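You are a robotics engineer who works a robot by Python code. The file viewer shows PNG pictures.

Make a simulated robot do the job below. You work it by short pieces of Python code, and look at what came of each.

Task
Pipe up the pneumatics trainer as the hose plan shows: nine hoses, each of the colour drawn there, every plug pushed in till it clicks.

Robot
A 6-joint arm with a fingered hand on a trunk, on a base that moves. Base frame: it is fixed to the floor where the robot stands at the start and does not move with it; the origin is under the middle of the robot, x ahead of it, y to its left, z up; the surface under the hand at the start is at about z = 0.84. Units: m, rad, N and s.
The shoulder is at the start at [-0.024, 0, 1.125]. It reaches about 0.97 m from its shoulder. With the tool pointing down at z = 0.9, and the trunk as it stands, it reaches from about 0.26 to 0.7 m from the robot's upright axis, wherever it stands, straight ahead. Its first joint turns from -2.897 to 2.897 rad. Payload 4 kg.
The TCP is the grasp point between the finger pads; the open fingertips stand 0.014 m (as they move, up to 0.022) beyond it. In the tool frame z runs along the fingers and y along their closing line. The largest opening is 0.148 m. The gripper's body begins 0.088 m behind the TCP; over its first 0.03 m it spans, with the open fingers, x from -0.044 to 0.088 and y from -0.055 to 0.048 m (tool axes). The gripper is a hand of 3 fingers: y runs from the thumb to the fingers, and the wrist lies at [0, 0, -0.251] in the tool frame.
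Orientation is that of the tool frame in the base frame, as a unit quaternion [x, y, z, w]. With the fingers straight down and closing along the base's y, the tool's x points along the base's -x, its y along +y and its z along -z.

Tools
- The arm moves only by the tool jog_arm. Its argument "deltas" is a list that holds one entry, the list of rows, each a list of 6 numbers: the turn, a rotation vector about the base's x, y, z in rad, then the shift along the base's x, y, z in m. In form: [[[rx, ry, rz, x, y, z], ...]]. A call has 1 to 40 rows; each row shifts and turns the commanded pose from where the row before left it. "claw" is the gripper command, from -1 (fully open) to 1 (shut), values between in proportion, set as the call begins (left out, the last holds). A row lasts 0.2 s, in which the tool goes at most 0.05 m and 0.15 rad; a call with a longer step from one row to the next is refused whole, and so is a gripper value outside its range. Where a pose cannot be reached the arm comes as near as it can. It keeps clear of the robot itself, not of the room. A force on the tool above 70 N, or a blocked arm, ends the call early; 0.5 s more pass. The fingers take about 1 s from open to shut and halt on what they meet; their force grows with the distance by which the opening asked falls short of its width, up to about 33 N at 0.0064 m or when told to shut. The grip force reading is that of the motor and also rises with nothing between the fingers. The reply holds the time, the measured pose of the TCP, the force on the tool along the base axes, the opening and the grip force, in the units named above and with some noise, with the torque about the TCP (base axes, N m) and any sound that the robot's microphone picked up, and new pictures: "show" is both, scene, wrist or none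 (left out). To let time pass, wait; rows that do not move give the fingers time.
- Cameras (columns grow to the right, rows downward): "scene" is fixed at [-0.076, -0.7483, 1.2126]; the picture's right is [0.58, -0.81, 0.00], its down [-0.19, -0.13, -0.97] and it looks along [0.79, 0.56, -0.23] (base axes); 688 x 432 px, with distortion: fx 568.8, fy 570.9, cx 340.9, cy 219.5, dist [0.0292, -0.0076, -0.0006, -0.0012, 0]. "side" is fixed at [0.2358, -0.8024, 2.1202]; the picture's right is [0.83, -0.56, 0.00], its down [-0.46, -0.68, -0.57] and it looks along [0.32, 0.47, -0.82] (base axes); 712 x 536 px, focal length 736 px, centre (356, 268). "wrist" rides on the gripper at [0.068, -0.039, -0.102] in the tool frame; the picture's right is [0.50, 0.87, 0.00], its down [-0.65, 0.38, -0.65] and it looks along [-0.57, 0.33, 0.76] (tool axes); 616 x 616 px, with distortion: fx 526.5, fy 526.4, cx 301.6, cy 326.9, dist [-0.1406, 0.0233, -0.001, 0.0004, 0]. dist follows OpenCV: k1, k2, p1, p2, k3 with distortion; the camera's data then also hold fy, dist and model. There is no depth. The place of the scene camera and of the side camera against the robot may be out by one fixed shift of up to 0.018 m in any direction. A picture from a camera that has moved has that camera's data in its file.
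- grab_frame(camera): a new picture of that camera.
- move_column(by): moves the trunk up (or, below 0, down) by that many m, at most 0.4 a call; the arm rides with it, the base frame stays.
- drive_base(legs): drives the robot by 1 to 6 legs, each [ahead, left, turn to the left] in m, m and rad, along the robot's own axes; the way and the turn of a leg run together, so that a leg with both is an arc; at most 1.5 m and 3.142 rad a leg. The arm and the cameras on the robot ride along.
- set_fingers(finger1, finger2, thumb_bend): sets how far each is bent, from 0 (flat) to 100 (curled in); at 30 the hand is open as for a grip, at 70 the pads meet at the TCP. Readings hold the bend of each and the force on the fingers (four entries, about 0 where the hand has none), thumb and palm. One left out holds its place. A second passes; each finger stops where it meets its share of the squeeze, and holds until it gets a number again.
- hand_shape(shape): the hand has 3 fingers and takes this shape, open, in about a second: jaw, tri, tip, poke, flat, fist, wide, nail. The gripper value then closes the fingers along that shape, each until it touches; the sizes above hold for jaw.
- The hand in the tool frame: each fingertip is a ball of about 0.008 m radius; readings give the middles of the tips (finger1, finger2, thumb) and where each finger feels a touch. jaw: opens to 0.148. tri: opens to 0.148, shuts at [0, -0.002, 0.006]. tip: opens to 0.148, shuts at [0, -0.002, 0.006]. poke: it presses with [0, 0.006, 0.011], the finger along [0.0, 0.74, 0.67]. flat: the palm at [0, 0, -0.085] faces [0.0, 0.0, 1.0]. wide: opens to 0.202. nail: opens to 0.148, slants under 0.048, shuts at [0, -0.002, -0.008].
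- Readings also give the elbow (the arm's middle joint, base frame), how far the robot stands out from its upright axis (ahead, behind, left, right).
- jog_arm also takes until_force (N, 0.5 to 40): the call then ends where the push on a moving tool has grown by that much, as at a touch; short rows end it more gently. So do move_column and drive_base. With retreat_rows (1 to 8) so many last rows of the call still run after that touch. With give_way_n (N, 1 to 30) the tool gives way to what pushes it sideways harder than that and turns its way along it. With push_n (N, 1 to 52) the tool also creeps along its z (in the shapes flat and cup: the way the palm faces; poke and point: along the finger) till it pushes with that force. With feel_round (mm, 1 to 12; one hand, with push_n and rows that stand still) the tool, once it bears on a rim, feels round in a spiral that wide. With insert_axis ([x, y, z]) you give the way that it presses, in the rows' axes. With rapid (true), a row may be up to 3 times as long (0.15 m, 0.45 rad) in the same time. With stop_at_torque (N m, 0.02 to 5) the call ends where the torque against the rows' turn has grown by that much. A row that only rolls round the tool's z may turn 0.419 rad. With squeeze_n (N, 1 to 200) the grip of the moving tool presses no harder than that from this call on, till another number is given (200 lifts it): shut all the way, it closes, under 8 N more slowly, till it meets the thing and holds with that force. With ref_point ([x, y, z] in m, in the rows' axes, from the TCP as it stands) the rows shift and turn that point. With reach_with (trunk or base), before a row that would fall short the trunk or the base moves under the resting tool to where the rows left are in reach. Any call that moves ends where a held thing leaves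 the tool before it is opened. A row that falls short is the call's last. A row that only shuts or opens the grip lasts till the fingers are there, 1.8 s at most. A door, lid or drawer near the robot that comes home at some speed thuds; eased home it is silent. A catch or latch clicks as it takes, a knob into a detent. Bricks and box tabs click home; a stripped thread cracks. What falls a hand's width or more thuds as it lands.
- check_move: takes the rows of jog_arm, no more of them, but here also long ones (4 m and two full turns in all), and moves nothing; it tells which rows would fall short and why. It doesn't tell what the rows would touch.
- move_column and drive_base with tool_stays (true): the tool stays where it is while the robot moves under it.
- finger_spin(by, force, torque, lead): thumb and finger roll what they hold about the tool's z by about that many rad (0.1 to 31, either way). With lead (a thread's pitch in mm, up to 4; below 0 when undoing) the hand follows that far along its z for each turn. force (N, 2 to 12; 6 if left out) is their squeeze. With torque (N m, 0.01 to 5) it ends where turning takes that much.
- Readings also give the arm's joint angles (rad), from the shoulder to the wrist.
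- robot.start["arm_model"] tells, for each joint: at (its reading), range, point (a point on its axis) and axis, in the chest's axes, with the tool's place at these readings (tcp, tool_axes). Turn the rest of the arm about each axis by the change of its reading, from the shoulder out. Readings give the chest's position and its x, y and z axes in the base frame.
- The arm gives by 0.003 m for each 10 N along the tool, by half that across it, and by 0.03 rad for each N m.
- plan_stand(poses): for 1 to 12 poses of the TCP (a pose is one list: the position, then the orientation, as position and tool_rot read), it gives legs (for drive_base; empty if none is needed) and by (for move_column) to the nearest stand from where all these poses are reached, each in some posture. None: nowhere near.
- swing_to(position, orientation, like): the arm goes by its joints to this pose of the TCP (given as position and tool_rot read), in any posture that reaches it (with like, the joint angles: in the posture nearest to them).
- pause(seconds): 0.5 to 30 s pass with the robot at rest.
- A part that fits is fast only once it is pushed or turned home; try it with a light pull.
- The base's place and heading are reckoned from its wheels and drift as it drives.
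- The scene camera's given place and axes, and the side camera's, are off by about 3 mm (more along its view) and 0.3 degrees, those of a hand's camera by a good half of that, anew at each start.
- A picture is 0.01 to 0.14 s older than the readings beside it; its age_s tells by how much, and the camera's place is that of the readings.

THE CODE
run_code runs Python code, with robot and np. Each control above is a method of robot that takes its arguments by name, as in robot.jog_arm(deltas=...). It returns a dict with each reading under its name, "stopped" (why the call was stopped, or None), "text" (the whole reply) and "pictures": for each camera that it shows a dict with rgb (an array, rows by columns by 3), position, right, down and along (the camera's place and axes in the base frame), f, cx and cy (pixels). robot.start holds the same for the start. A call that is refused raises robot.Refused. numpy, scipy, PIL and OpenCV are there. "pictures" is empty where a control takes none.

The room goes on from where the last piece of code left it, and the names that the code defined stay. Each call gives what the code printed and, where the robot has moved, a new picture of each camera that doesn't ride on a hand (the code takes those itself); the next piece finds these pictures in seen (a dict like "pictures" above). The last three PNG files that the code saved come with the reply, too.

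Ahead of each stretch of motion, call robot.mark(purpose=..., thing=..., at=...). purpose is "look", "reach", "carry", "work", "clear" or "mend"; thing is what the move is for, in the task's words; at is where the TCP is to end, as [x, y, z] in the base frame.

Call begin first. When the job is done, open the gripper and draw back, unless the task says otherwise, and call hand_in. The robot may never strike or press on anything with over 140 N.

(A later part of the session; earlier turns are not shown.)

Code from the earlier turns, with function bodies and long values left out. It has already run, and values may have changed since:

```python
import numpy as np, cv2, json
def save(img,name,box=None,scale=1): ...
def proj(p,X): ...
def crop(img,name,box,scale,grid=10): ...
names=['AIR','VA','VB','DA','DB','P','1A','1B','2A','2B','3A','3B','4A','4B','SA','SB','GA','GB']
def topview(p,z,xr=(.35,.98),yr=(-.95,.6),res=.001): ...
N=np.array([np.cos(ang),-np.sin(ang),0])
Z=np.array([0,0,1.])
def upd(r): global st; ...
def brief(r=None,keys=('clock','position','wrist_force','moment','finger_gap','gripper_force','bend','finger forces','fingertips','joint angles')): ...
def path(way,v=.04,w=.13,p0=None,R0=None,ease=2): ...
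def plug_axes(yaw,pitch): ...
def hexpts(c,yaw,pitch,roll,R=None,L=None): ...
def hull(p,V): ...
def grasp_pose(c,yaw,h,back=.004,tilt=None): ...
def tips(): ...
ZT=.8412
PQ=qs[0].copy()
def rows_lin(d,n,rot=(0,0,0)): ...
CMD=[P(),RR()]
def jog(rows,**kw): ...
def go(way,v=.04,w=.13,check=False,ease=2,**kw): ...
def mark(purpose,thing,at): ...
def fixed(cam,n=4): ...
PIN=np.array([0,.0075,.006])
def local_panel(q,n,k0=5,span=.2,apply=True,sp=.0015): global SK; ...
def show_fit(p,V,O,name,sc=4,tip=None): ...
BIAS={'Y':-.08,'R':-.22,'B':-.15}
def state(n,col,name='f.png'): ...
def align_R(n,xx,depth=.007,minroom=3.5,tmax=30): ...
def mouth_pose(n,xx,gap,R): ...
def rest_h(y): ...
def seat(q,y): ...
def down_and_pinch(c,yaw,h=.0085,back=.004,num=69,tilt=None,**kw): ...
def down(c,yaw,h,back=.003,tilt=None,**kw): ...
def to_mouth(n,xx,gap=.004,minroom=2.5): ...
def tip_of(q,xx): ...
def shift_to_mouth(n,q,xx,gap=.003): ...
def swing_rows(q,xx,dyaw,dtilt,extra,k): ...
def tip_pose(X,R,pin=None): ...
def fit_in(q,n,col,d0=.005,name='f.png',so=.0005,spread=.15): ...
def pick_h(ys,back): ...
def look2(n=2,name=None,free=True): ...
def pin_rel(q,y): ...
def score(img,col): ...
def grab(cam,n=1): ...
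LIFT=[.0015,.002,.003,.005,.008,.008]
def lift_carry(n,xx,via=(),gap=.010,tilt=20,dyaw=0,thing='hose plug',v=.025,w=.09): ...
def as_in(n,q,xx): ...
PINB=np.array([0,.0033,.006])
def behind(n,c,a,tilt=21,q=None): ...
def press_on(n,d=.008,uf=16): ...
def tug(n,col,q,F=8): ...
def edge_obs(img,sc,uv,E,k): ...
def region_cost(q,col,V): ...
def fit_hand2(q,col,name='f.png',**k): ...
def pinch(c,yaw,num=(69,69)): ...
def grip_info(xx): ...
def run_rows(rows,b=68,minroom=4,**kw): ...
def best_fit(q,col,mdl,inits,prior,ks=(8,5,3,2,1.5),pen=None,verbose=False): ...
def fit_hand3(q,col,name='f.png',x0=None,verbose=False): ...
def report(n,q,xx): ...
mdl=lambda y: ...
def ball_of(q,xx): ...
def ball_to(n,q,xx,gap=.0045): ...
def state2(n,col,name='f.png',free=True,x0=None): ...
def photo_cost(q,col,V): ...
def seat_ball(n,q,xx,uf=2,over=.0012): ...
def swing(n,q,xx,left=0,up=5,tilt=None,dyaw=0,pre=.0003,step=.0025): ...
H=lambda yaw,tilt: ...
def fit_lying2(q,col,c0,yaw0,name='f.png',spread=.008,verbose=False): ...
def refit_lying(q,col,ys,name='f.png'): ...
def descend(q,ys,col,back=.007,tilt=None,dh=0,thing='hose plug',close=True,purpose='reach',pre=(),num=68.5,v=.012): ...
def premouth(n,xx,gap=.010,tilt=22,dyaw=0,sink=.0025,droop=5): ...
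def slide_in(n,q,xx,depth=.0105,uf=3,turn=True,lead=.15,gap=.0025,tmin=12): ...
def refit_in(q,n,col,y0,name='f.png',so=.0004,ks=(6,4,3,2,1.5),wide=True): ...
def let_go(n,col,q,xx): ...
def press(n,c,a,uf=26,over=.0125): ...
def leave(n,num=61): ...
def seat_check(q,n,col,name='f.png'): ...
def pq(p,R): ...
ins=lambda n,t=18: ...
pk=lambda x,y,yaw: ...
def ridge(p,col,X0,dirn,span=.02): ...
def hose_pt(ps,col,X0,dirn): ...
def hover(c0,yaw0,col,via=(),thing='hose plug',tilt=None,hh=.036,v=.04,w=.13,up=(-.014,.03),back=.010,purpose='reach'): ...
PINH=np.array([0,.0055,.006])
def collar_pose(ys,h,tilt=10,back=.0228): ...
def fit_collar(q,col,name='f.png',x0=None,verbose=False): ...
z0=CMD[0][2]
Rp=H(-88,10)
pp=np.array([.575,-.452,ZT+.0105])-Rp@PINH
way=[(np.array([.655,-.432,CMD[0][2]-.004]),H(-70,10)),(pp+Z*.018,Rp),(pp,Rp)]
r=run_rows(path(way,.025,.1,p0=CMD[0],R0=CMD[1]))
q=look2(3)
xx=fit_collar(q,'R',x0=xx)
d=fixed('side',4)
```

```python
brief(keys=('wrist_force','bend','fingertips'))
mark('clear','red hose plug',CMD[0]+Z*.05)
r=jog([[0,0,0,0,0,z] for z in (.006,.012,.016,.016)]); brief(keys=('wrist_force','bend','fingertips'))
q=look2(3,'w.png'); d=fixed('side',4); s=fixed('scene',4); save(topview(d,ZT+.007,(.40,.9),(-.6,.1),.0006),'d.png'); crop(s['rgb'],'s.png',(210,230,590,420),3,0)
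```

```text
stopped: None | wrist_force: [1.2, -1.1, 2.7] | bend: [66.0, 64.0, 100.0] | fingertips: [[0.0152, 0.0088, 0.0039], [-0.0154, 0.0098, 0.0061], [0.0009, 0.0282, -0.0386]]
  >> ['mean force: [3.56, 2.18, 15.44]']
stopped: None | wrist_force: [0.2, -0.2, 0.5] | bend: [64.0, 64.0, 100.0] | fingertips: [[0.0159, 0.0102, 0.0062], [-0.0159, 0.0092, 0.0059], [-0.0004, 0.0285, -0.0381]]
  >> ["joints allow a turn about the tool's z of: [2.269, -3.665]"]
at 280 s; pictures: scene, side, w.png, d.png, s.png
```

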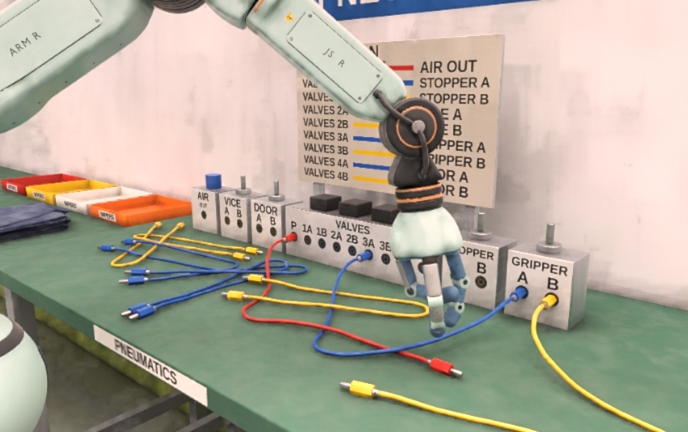

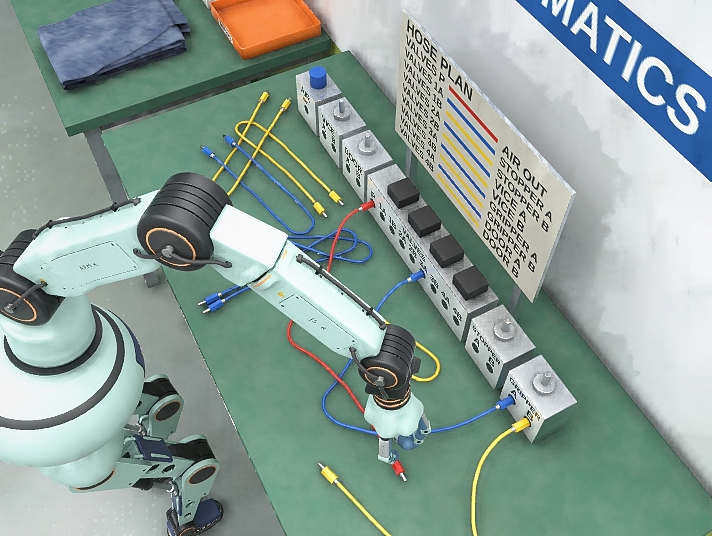

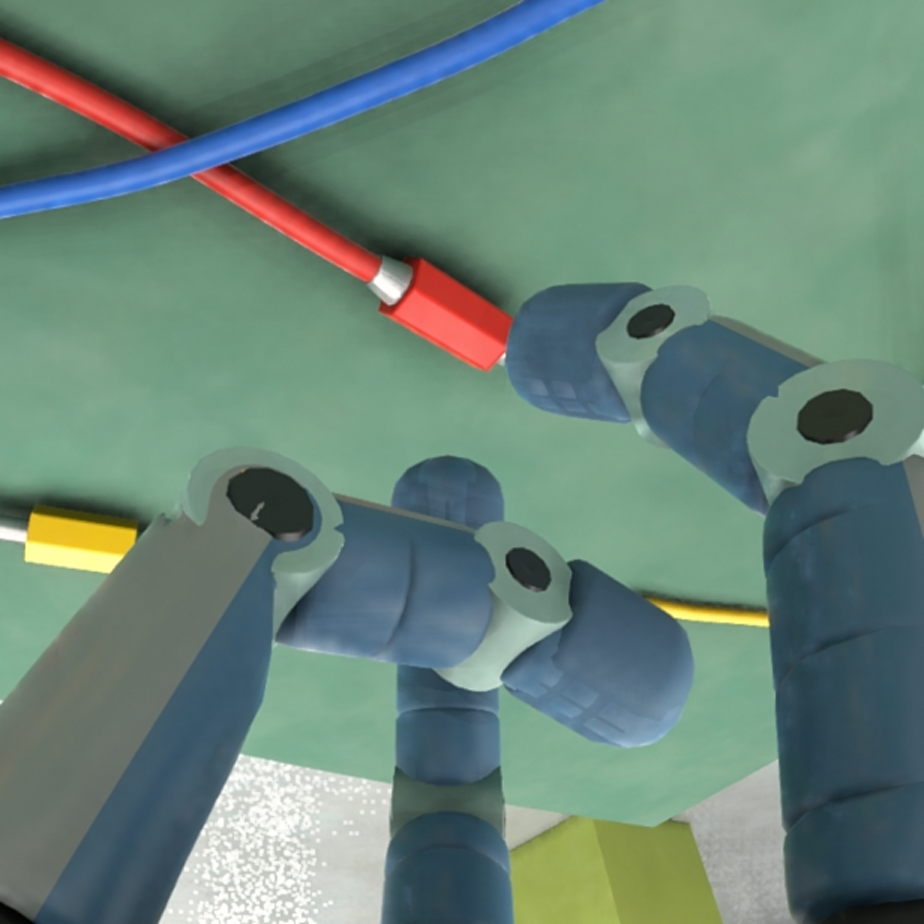

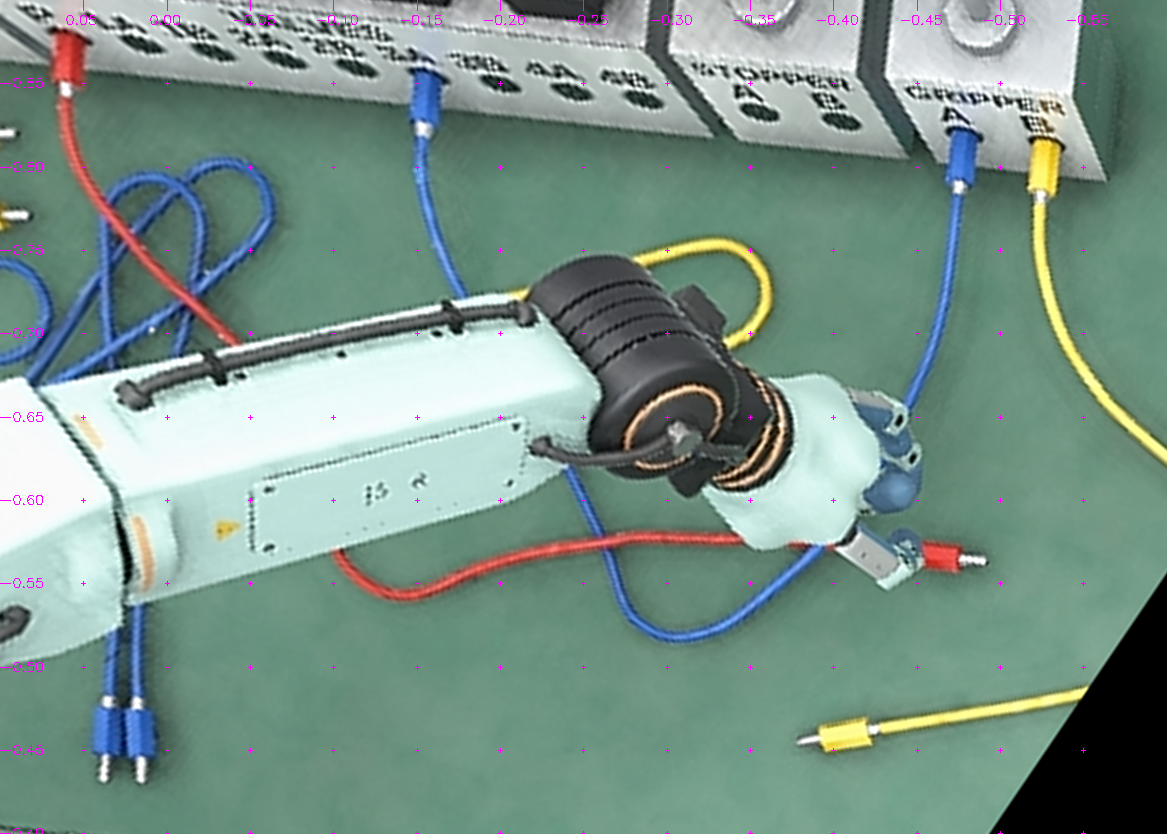

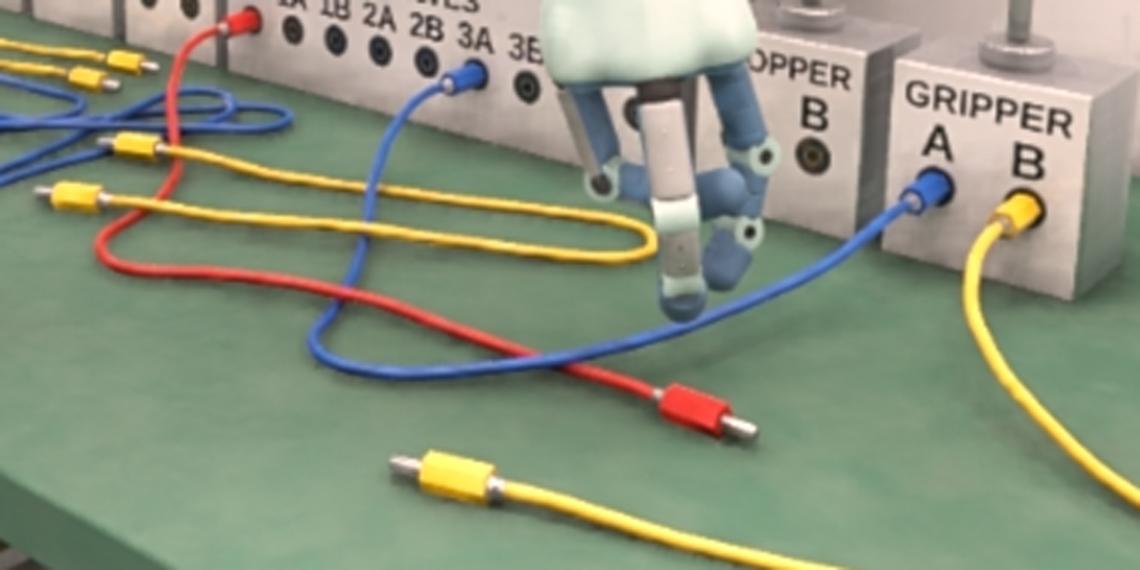

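```python
save(topview(d,ZT+.007,(.55,.8),(-.15,.1),.0003),'d.png')
c0=np.array([.677,-.017,ZT+.010])
g,Rg=grasp_pose(c0,np.radians(97),c0[2]+.03,back=.014,tilt=np.radians(10))
way=[(np.array([.61,-.33,.93]),H(-35,8)),(np.array([.65,-.16,.925]),H(45,8)),(g,Rg)]
mark('reach','yellow hose plug',g)
r=run_rows(path(way,.04,.14,p0=CMD[0],R0=CMD[1]),b=64)
q=look2(3,'w.png'); y=fit_lying2(q,'Y',c0,np.radians(97),spread=.012)
```

```text
26 rows, least room 122.5 every row is in reach
stopped: None | clock: 285.8 | wrist_force: [-0.3, 0.0, 0.5] | bend: [64.0, 64.0, 100.0] | finger forces: [0.1, 0.0, 0.0, 0.1, 0.1, 0.0] | fingertips: [[0.0159, 0.0102, 0.0062], [-0.0159, 0.0092, 0.0059], [-0.0004, 0.0285, -0.0381]] | joint angles: [0.271, 0.586, 0.0, 1.775, 0.295, 0.742, -2.189]
  >> ["joints allow a turn about the tool's z of: [5.061, -0.698]"]
plug [ 0.6766 -0.0211  0.8475] height 6.3 yaw,pitch,roll [100.7  -0.8  -5.2] fit 0.07 86 cost 666
at 286 s; pictures: scene, side, d.png, w.png, f.png
```

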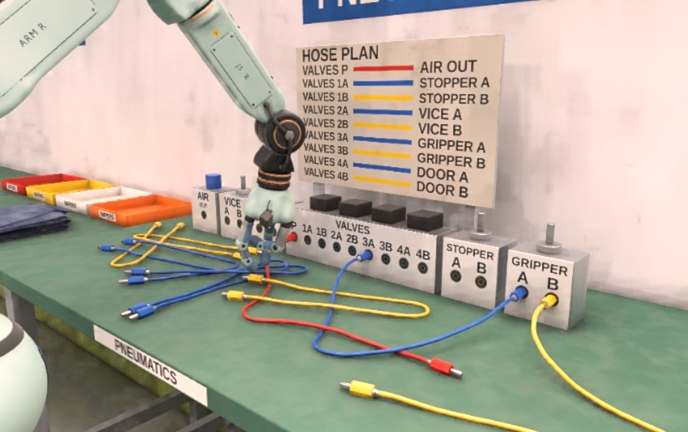

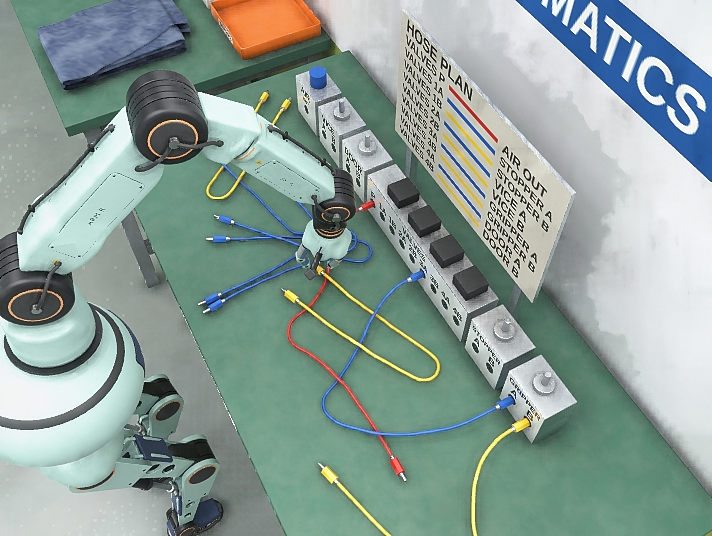

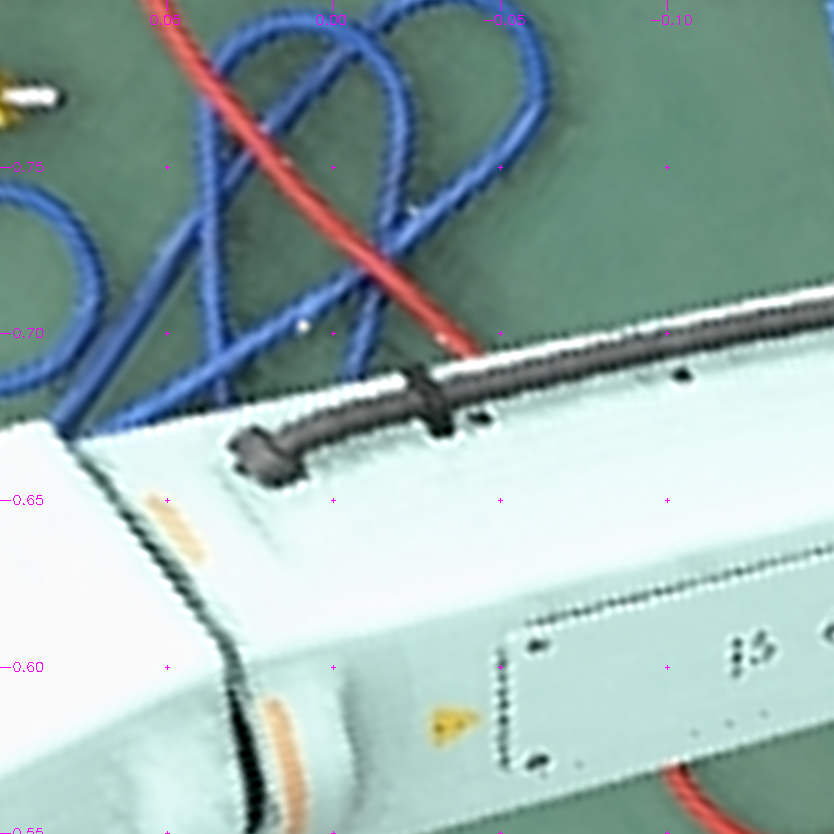

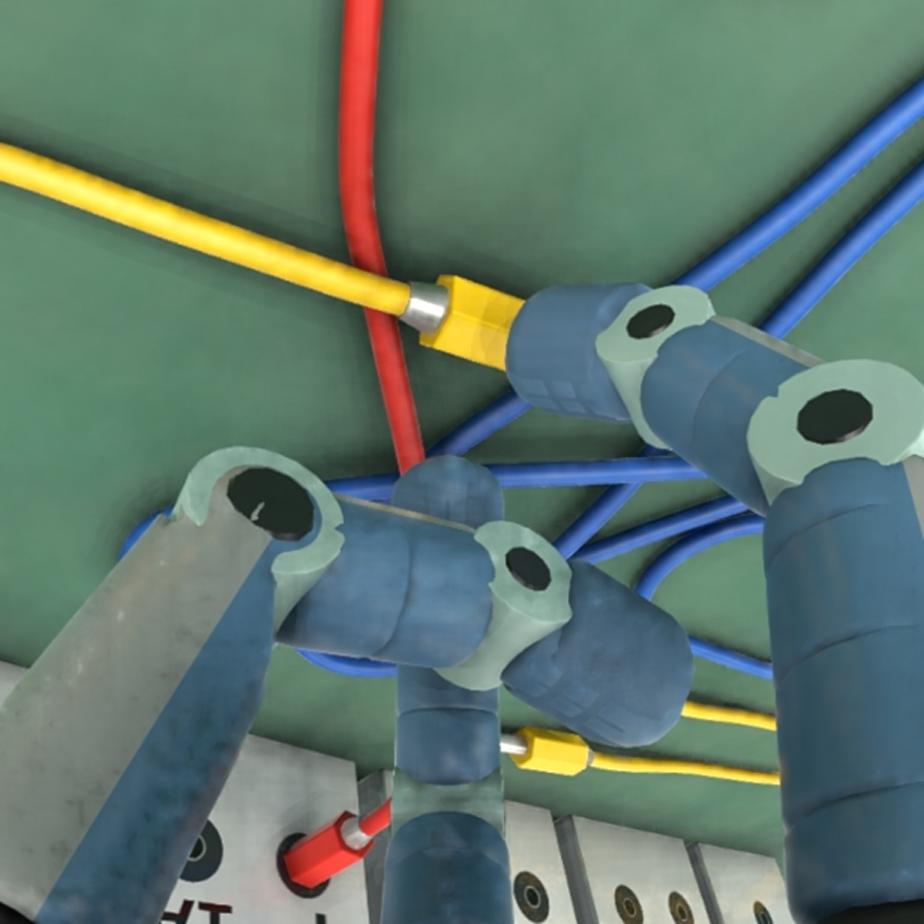

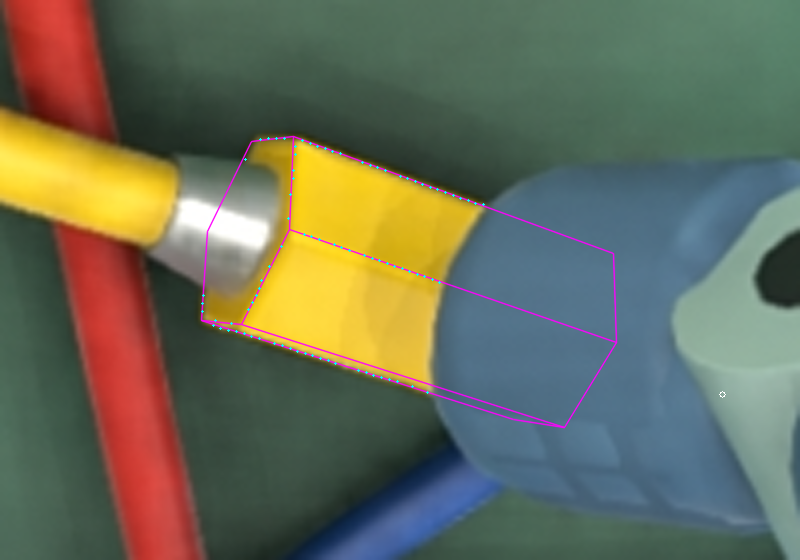

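```python
s=fixed('scene',8); d=fixed('side',6)
v=y[:3]-q['position']; ims=[]
for p,sc_ in ((s,10),(d,10)):
    u=proj(p,y[:3])[0]; x0,y0=int(u[0]-32),int(u[1]-22); im=crop(p['rgb'],None,(x0,y0,x0+64,y0+44),sc_,0)
    for h_,cc in ((.007,(255,0,255)),(.011,(0,255,255)),(.015,(255,255,255))):
        c_=y[:3]+v*((ZT+h_-y[2])/v[2]); Hh=hull(p,hexpts(c_,y[3],y[4],y[5])); cv2.polylines(im,[np.round((Hh-(x0,y0)+.5)*sc_).astype(np.int32)],True,cc,1)
    ims.append(im)
save(np.hstack(ims),'s.png')
for X0,dr in (([.70,-.037,ZT+.008],[.7,.7,0]),([.66,-.068,ZT+.004],[.85,.5,0])):
    dr=np.array(dr)/np.linalg.norm(dr); X,r_=hose_pt([q,d,s],'R',X0,dr); print('red',X,round((X[2]-ZT)*1e3,1),r_)
for yy_ in (-.06,-.075,-.09,-.11):
    X,r_=hose_pt([q,s,d],'Y',[.682-.17*(yy_+.05),yy_,ZT+.01],np.array([-.17,.985,0])); print('yellow',X,round((X[2]-ZT)*1e3,1),r_)
save(topview(q,ZT+.006,(.63,.74),(-.11,.02),.00015),'d.png')
```

```text
red [ 0.6985 -0.0355  0.8477] 6.5 [ 3.4 -0.5 -2.9]
red [ 0.6589 -0.0662  0.8374] -3.8 [ 0.5 -1.2  0.7]
yellow [ 0.6845 -0.0599  0.8487] 7.5 [ 0.5 -0.1 -0.5]
yellow [ 0.6865 -0.075   0.8517] 10.5 [ 1.5 -0.2 -1.5]
yellow [ 0.6899 -0.0898  0.8496] 8.4 [ 1.4 -0.2 -1.4]
yellow [ 0.694  -0.1097  0.8466] 5.4 [ 1.4 -0.2 -1.4]
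at 286 s; pictures: s.png, d.png
```

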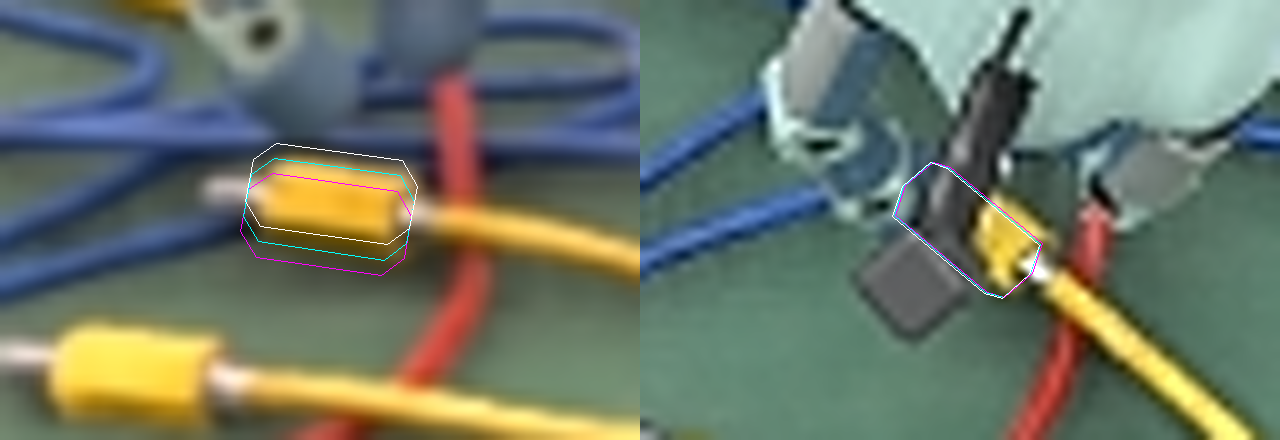

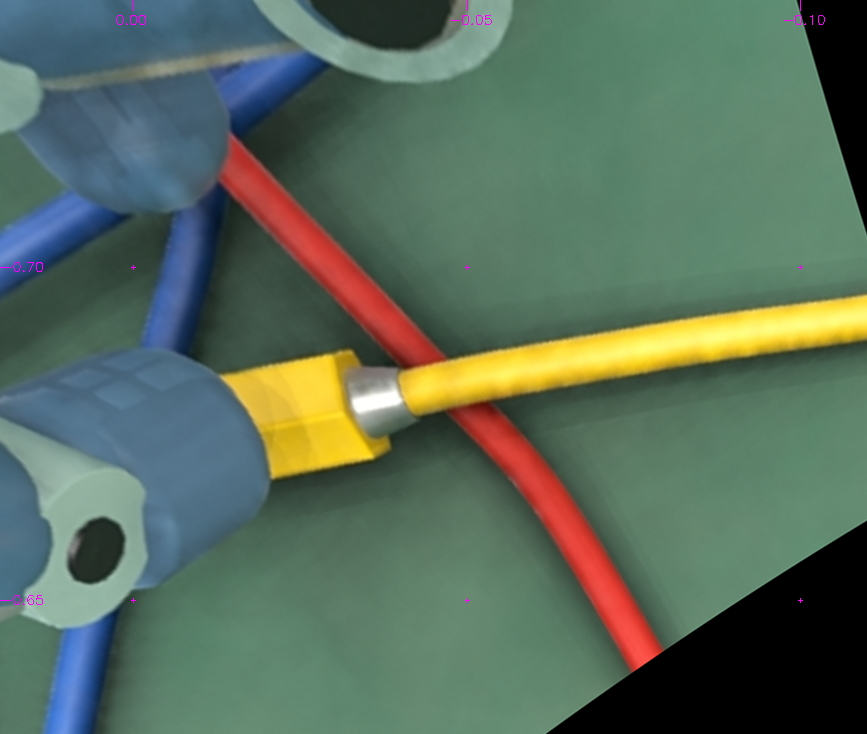

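```python
import time
ps=fixed('side'); pc=fixed('scene')
tv=topview(ps,ZT+0.006,xr=(0.38,0.98),yr=(-0.62,0.62),res=0.001)
print(type(tv), getattr(tv,'shape',None))
save(tv,'a.png')
q=look2()
save(q['rgb'],'w.png',scale=1.5)
save(pc['rgb'],'s.png',scale=2)
print(q.keys()); print(y); print(CMD); 
for n in names: print(n, np.round(SK[n],4))
print(N, Z, PQ, PINH, PINB, PIN, LIFT)
import dis
```

```text
<class 'numpy.ndarray'> (600, 1240, 3)
dict_keys(['position', 'right', 'down', 'along', 'f', 'cx', 'cy', 'fy', 'dist', 'model', 'age_s', 'rgb', 'st', 'T', 'Rt', 'B'])
[ 0.6766 -0.0211  0.8475  1.7582 -0.0132 -0.0906]
[array([ 0.6797, -0.0393,  0.8858]), array([[-0.9925, -0.12  , -0.0212],
       [-0.1219,  0.9775,  0.1724],
       [-0.    ,  0.1736, -0.9848]])]
AIR [0.8974 0.3641 0.8849]
VA [0.8868 0.2687 0.8849]
VB [0.8815 0.221  0.8849]
DA [0.8736 0.1494 0.8849]
DB [0.8683 0.1017 0.8849]
P [0.8608 0.0342 0.8849]
1A [ 0.8562 -0.0076  0.8849]
1B [ 0.8515 -0.0493  0.8849]
2A [ 0.8469 -0.0911  0.8849]
2B [ 0.8423 -0.1328  0.8849]
3A [ 0.8376 -0.1746  0.8849]
3B [ 0.833  -0.2163  0.8849]
4A [ 0.8284 -0.2581  0.8849]
4B [ 0.8237 -0.2998  0.8849]
SA [ 0.8162 -0.3674  0.8849]
SB [ 0.8109 -0.4151  0.8849]
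GA [ 0.803  -0.4866  0.8849]
GB [ 0.7977 -0.5344  0.8849]
[ 0.9939 -0.1103  0.    ] [0. 0. 1.] [0.8608 0.0342 0.8849 0.1105] [0.     0.0055 0.006 ] [0.     0.0033 0.006 ] [0.     0.0075 0.006 ] [0.0015, 0.002, 0.003, 0.005, 0.008, 0.008]
at 286 s; pictures: a.png, w.png, s.png
```

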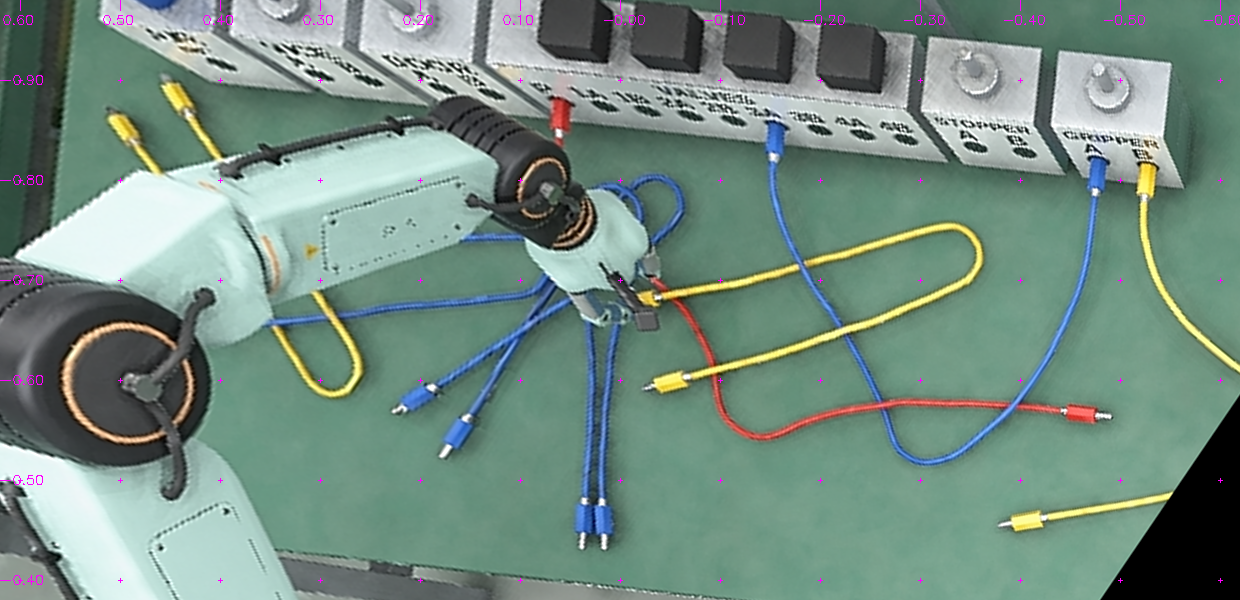

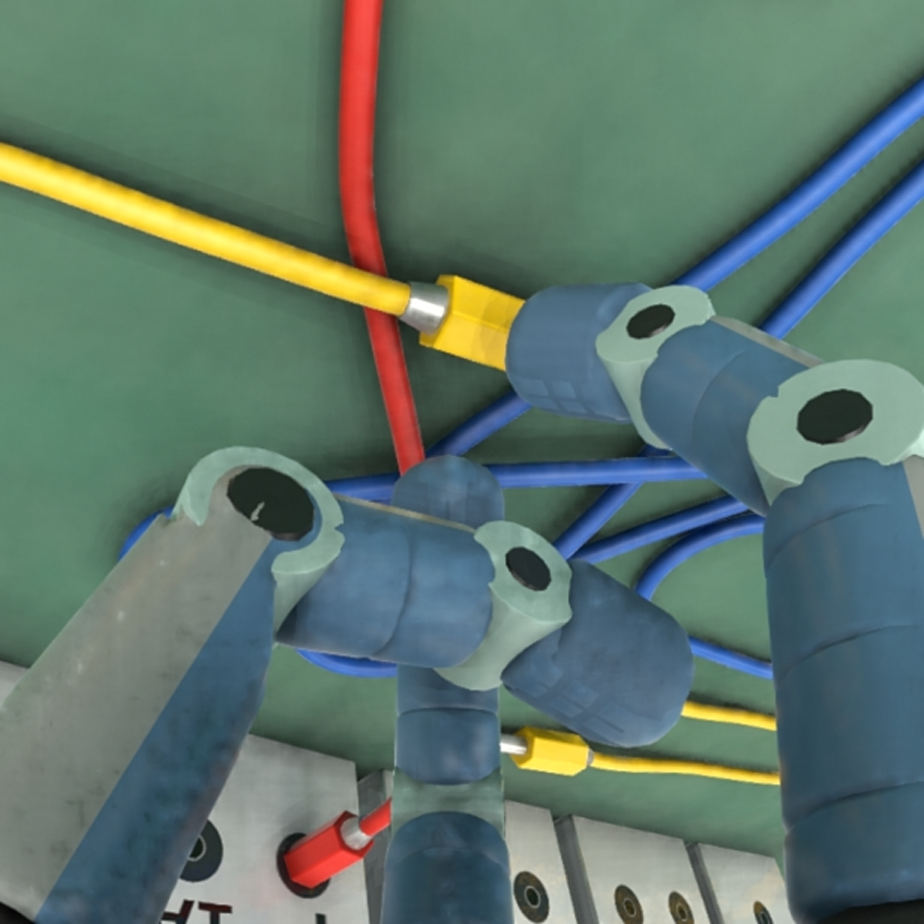

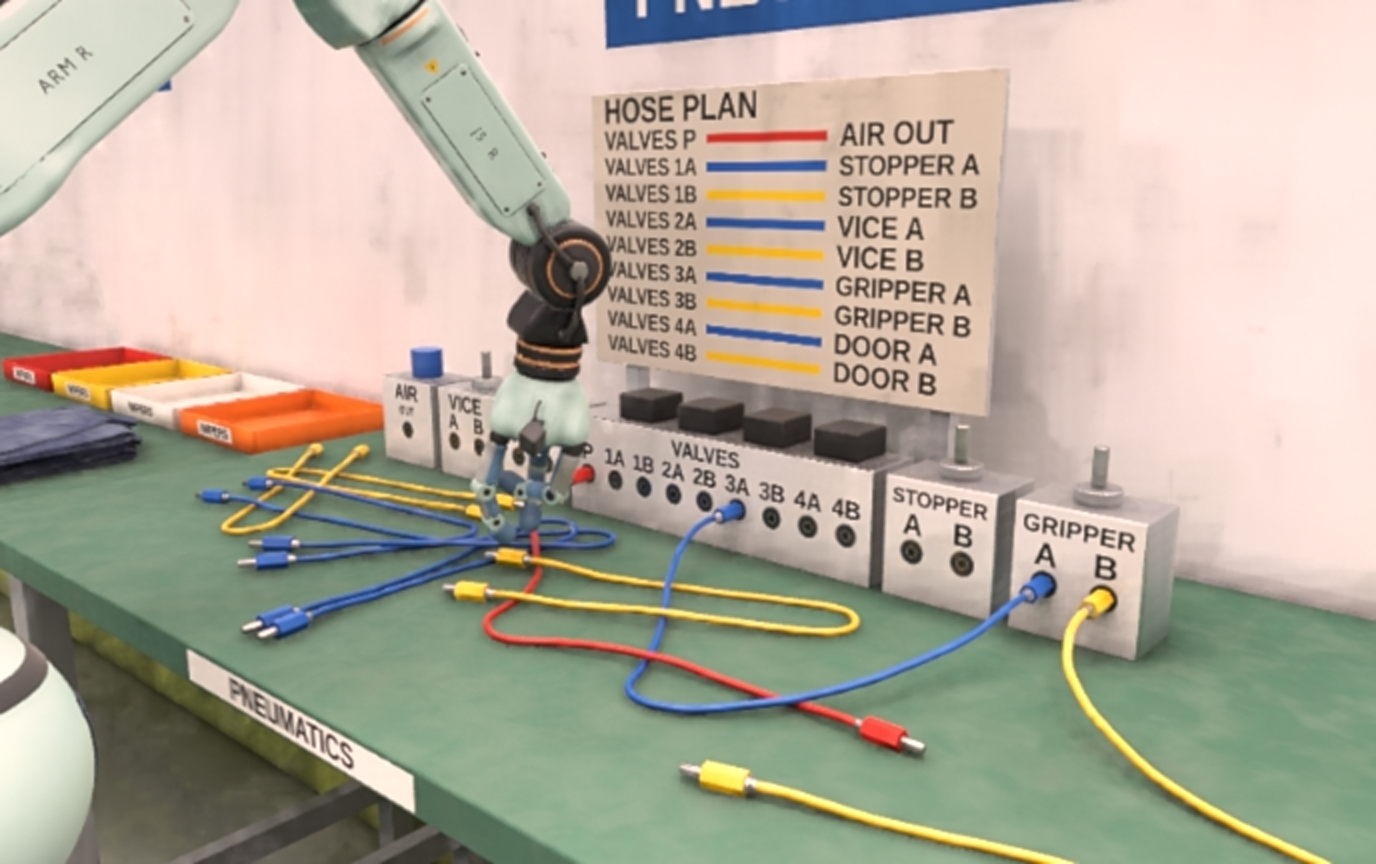

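```python
q=look2(3)
a,b,_=plug_axes(np.radians(100),0)
c=np.array([.676,-.017,ZT+.011])
for s in (.03,.04,.06,.08):
    print('yellow',s,[ (np.round(np.r_[hose_pt(pp,'yellow',c-a*s,a)[0]-[0,0,ZT]]*1e3,1)) for pp in ([q,pc],[q,ps],[ps,pc])])
dr=np.array([1,1,0])/2**.5
for X0 in ([.66,-.062,ZT+.003],[.692,-.03,ZT+.003]):
    print('red',[ (np.round(np.r_[hose_pt(pp,'red',X0,dr)[0]-[0,0,ZT]]*1e3,1)) for pp in ([q,pc],[q,ps],[ps,pc])])
y=fit_lying2(q,'yellow',c,np.radians(100))
tv=topview(q,ZT+.008,xr=(.62,.76),yr=(-.10,.06),res=.0002); save(tv,'a.png')
u=proj(pc,c)[0].astype(int); crop(pc['rgb'],'s.png',(u[0]-45,u[1]-30,u[0]+55,u[1]+30),10,0);
```

```text
yellow 0.03 [array([629.8, -55.6,  45.9]), array([644.1, -53.1,   3.8]), array([625.9, -56.3,  47.4])]
yellow 0.04 [array([631.9, -65.4,  45.1]), array([646.6, -62.8,   2.1]), array([627.8, -66.1,  47. ])]
yellow 0.06 [array([635.6, -85.1,  46.9]), array([650.3, -82.5,   1.6]), array([630.3, -86. ,  49.4])]
yellow 0.08 [array([ 653.5, -102.2,    0.8]), array([ 652.8, -102.3,    4. ]), array([ 654.3, -102.1,    0.5])]
red [array([631.7, -33.7,   3. ]), array([631.6, -33.6,   3. ]), array([631.7, -33.7,   3.7])]
red [array([665.1,  -3.1,  11.2]), array([663.6,  -1.6,   3.1]), array([665.3,  -3.3,  14.9])]
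Traceback (most recent call last):
  File "code156", line 9, in <module>
    y=fit_lying2(q,'yellow',c,np.radians(100))
  File "code124", line 8, in fit_lying2
    b=best_fit(q,col,mdl,inits,lambda y:np.tile((y[2]-c0[2])/.004*.4/2,4),verbose=verbose)
  File "code113", line 26, in best_fit
    r=refine_plug(q,col,mdl,y0,prior,ks=kk,bias=BIAS[col])
                                                ~~~~^^^^^
KeyError: 'yellow'
at 286 s; pictures: none, as the robot has not moved
```

```python
print(BIAS)
for s in (.03,.04,.06,.08):
    print('yellow',s,[ (np.round(np.r_[hose_pt(pp,'y',c-a*s,a)[0]-[0,0,ZT]]*1e3,1)) for pp in ([q,pc],[q,ps],[ps,pc])])
dr=np.array([1,1,0])/2**.5
for X0 in ([.66,-.062,ZT+.003],[.692,-.03,ZT+.003]):
    print('red',[ (np.round(np.r_[hose_pt(pp,'r',X0,dr)[0]-[0,0,ZT]]*1e3,1)) for pp in ([q,pc],[q,ps],[ps,pc])])
y=fit_lying2(q,'y',c,np.radians(100))
tv=topview(q,ZT+.008,xr=(.62,.76),yr=(-.10,.06),res=.0002); save(tv,'a.png')
u=proj(pc,c)[0].astype(int); crop(pc['rgb'],'s.png',(u[0]-45,u[1]-30,u[0]+55,u[1]+30),10,0);
```

```text
{'Y': -0.08, 'R': -0.22, 'B': -0.28}
yellow 0.03 [array([629.8, -55.6,  45.9]), array([644.1, -53.1,   3.8]), array([625.9, -56.3,  47.4])]
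yellow 0.04 [array([631.9, -65.4,  45.1]), array([646.6, -62.8,   2.1]), array([627.8, -66.1,  47. ])]
yellow 0.06 [array([635.6, -85.1,  46.9]), array([650.3, -82.5,   1.6]), array([630.3, -86. ,  49.4])]
yellow 0.08 [array([ 653.5, -102.2,    0.8]), array([ 652.8, -102.3,    4. ]), array([ 654.3, -102.1,    0.5])]
red [array([631.7, -33.7,   3. ]), array([631.6, -33.6,   3. ]), array([631.7, -33.7,   3.7])]
red [array([665.1,  -3.1,  11.2]), array([663.6,  -1.6,   3.1]), array([665.3,  -3.3,  14.9])]
Traceback (most recent call last):
  File "code157", line 7, in <module>
    y=fit_lying2(q,'y',c,np.radians(100))
  File "code124", line 8, in fit_lying2
    b=best_fit(q,col,mdl,inits,lambda y:np.tile((y[2]-c0[2])/.004*.4/2,4),verbose=verbose)
  File "code113", line 26, in best_fit
    r=refine_plug(q,col,mdl,y0,prior,ks=kk,bias=BIAS[col])
                                                ~~~~^^^^^
KeyError: 'y'
at 286 s; pictures: none, as the robot has not moved
```

```python
for s in (.03,.04,.06,.08):
    print('yellow',s,[ (np.round(np.r_[hose_pt(pp,'Y',c-a*s,a)[0]-[0,0,ZT]]*1e3,1)) for pp in ([q,pc],[q,ps],[ps,pc])])
dr=np.array([1,1,0])/2**.5
for X0 in ([.66,-.062,ZT+.003],[.692,-.03,ZT+.003]):
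    print('red',[ (np.round(np.r_[hose_pt(pp,'R',X0,dr)[0]-[0,0,ZT]]*1e3,1)) for pp in ([q,pc],[q,ps],[ps,pc])])
y=fit_lying2(q,'Y',c,np.radians(100))
tv=topview(q,ZT+.008,xr=(.62,.76),yr=(-.10,.06),res=.0002); save(tv,'a.png')
u=proj(pc,c)[0].astype(int); crop(pc['rgb'],'s.png',(u[0]-45,u[1]-30,u[0]+55,u[1]+30),10,0);
```

```text
yellow 0.03 [array([680. , -46.8,  10.4]), array([698.8, -43.4, -25.6]), array([685.6, -45.8,   6.1])]
yellow 0.04 [array([681.2, -56.7,  11.5]), array([698.7, -53.6, -22. ]), array([685.2, -56. ,   6.8])]
yellow 0.06 [array([684.6, -76.4,  11.5]), array([703. , -73.2, -24. ]), array([688.3, -75.7,   9.8])]
yellow 0.08 [array([689.2, -95.9,   8.4]), array([704.3, -93.2, -20.7]), array([692.7, -95.3,   6.7])]
red [array([661.5, -63.5,  84.7]), array([661.2, -63.2, -12.7]), array([664.4, -66.4,   1.1])]
red [array([691.5, -29.5, 180.8]), array([696. , -34. , -11.8]), array([689.8, -27.8, -70. ])]
plug [ 0.6766 -0.0212  0.8475] height 6.3 yaw,pitch,roll [100.5  -1.1  -5.2] fit 0.06 83 cost 664
at 286 s; pictures: f.png, a.png, s.png
```

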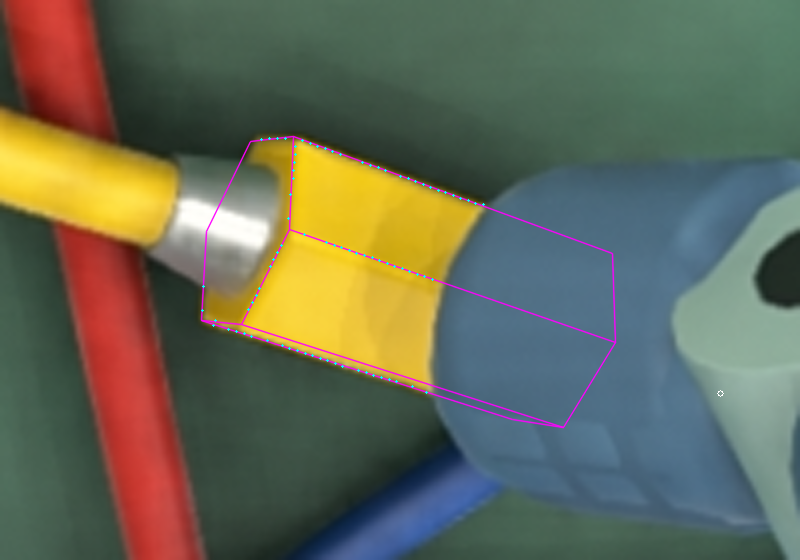

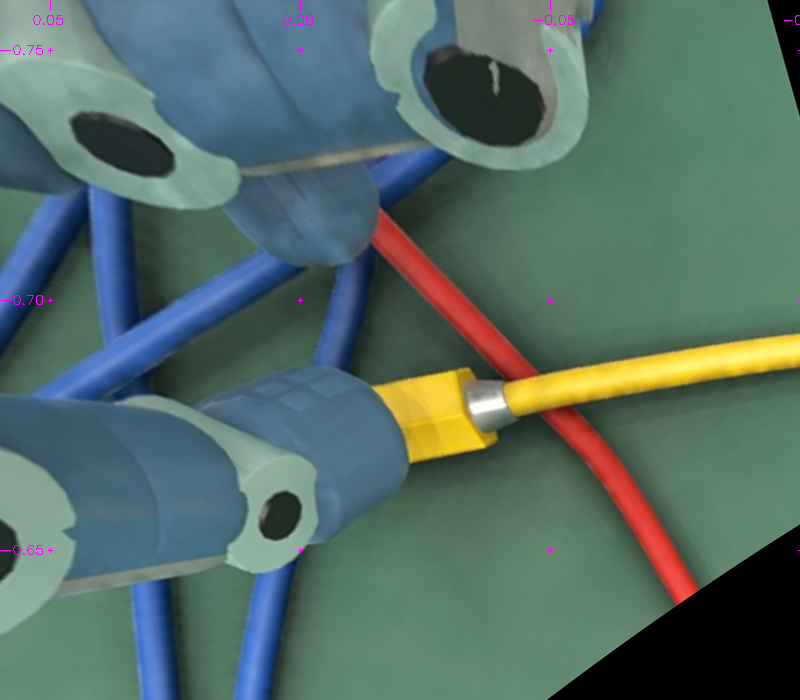

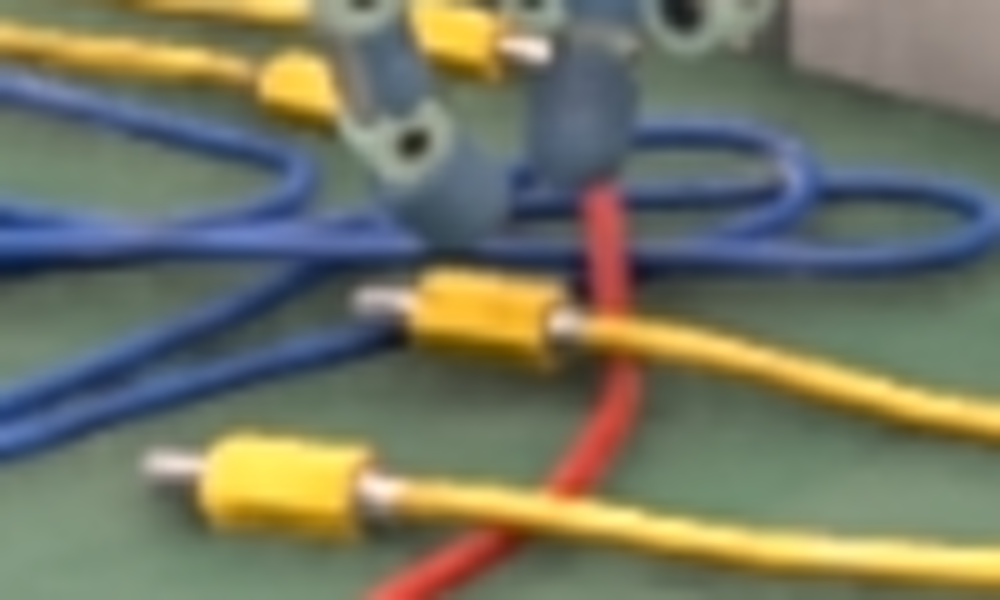

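```python
CUR='1B'
v=y[:3]-q['position']; ys=y.copy(); ys[:3]+=v*((ZT+.0105-y[2])/v[2]); print(ys)
g,Rg=collar_pose(ys,.0128,back=.0242)
mark('reach','yellow hose plug',g); off=(CMD[0]-q['B'])*.4
r=go([(g+off+Z*.012,Rg),(g+off,Rg)],v=.012,w=.1,until_force=4); brief()
q=look2(3,'w.png'); y2=refit_lying(q,'Y',ys)
a,b,_=plug_axes(y2[3],0); print(((tips()[:2]-[y2[0],y2[1],ZT])@np.array([a,b,Z]).T*1e3).round(1))
pc=fixed('scene'); u=proj(pc,c)[0].astype(int); crop(pc['rgb'],'s.png',(u[0]-45,u[1]-30,u[0]+55,u[1]+30),10,0);
```

```text
[ 0.6749 -0.0237  0.8517  1.7546 -0.0198 -0.0903]
stopped: None | clock: 287.8 | position: [0.6808, -0.0543, 0.8599] | wrist_force: [0.0, 0.7, 0.0] | moment: [-0.02, 0.02, -0.03] | finger_gap: 0.0363 | gripper_force: 0.0 | bend: [64.0, 64.0, 100.0] | finger forces: [0.0, 0.1, 0.0, 0.1, 0.0, 0.0] | fingertips: [[0.0159, 0.0102, 0.0062], [-0.0159, 0.0103, 0.0064], [-0.0004, 0.0285, -0.0381]] | joint angles: [0.297, 0.649, 0.0, 1.747, 0.3, 0.723, -2.279]
  >> ["joints allow a turn about the tool's z of: [5.236, -0.698]"]
   refit [674.1 -24.3 851.7] free z off -4.1 [102.7   2.9   2. ] fit 0.11 102
[[-19.   15.5  14.4]
 [-20.1 -16.3  14.2]]
at 288 s; pictures: scene, side, w.png, f.png, s.png
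```

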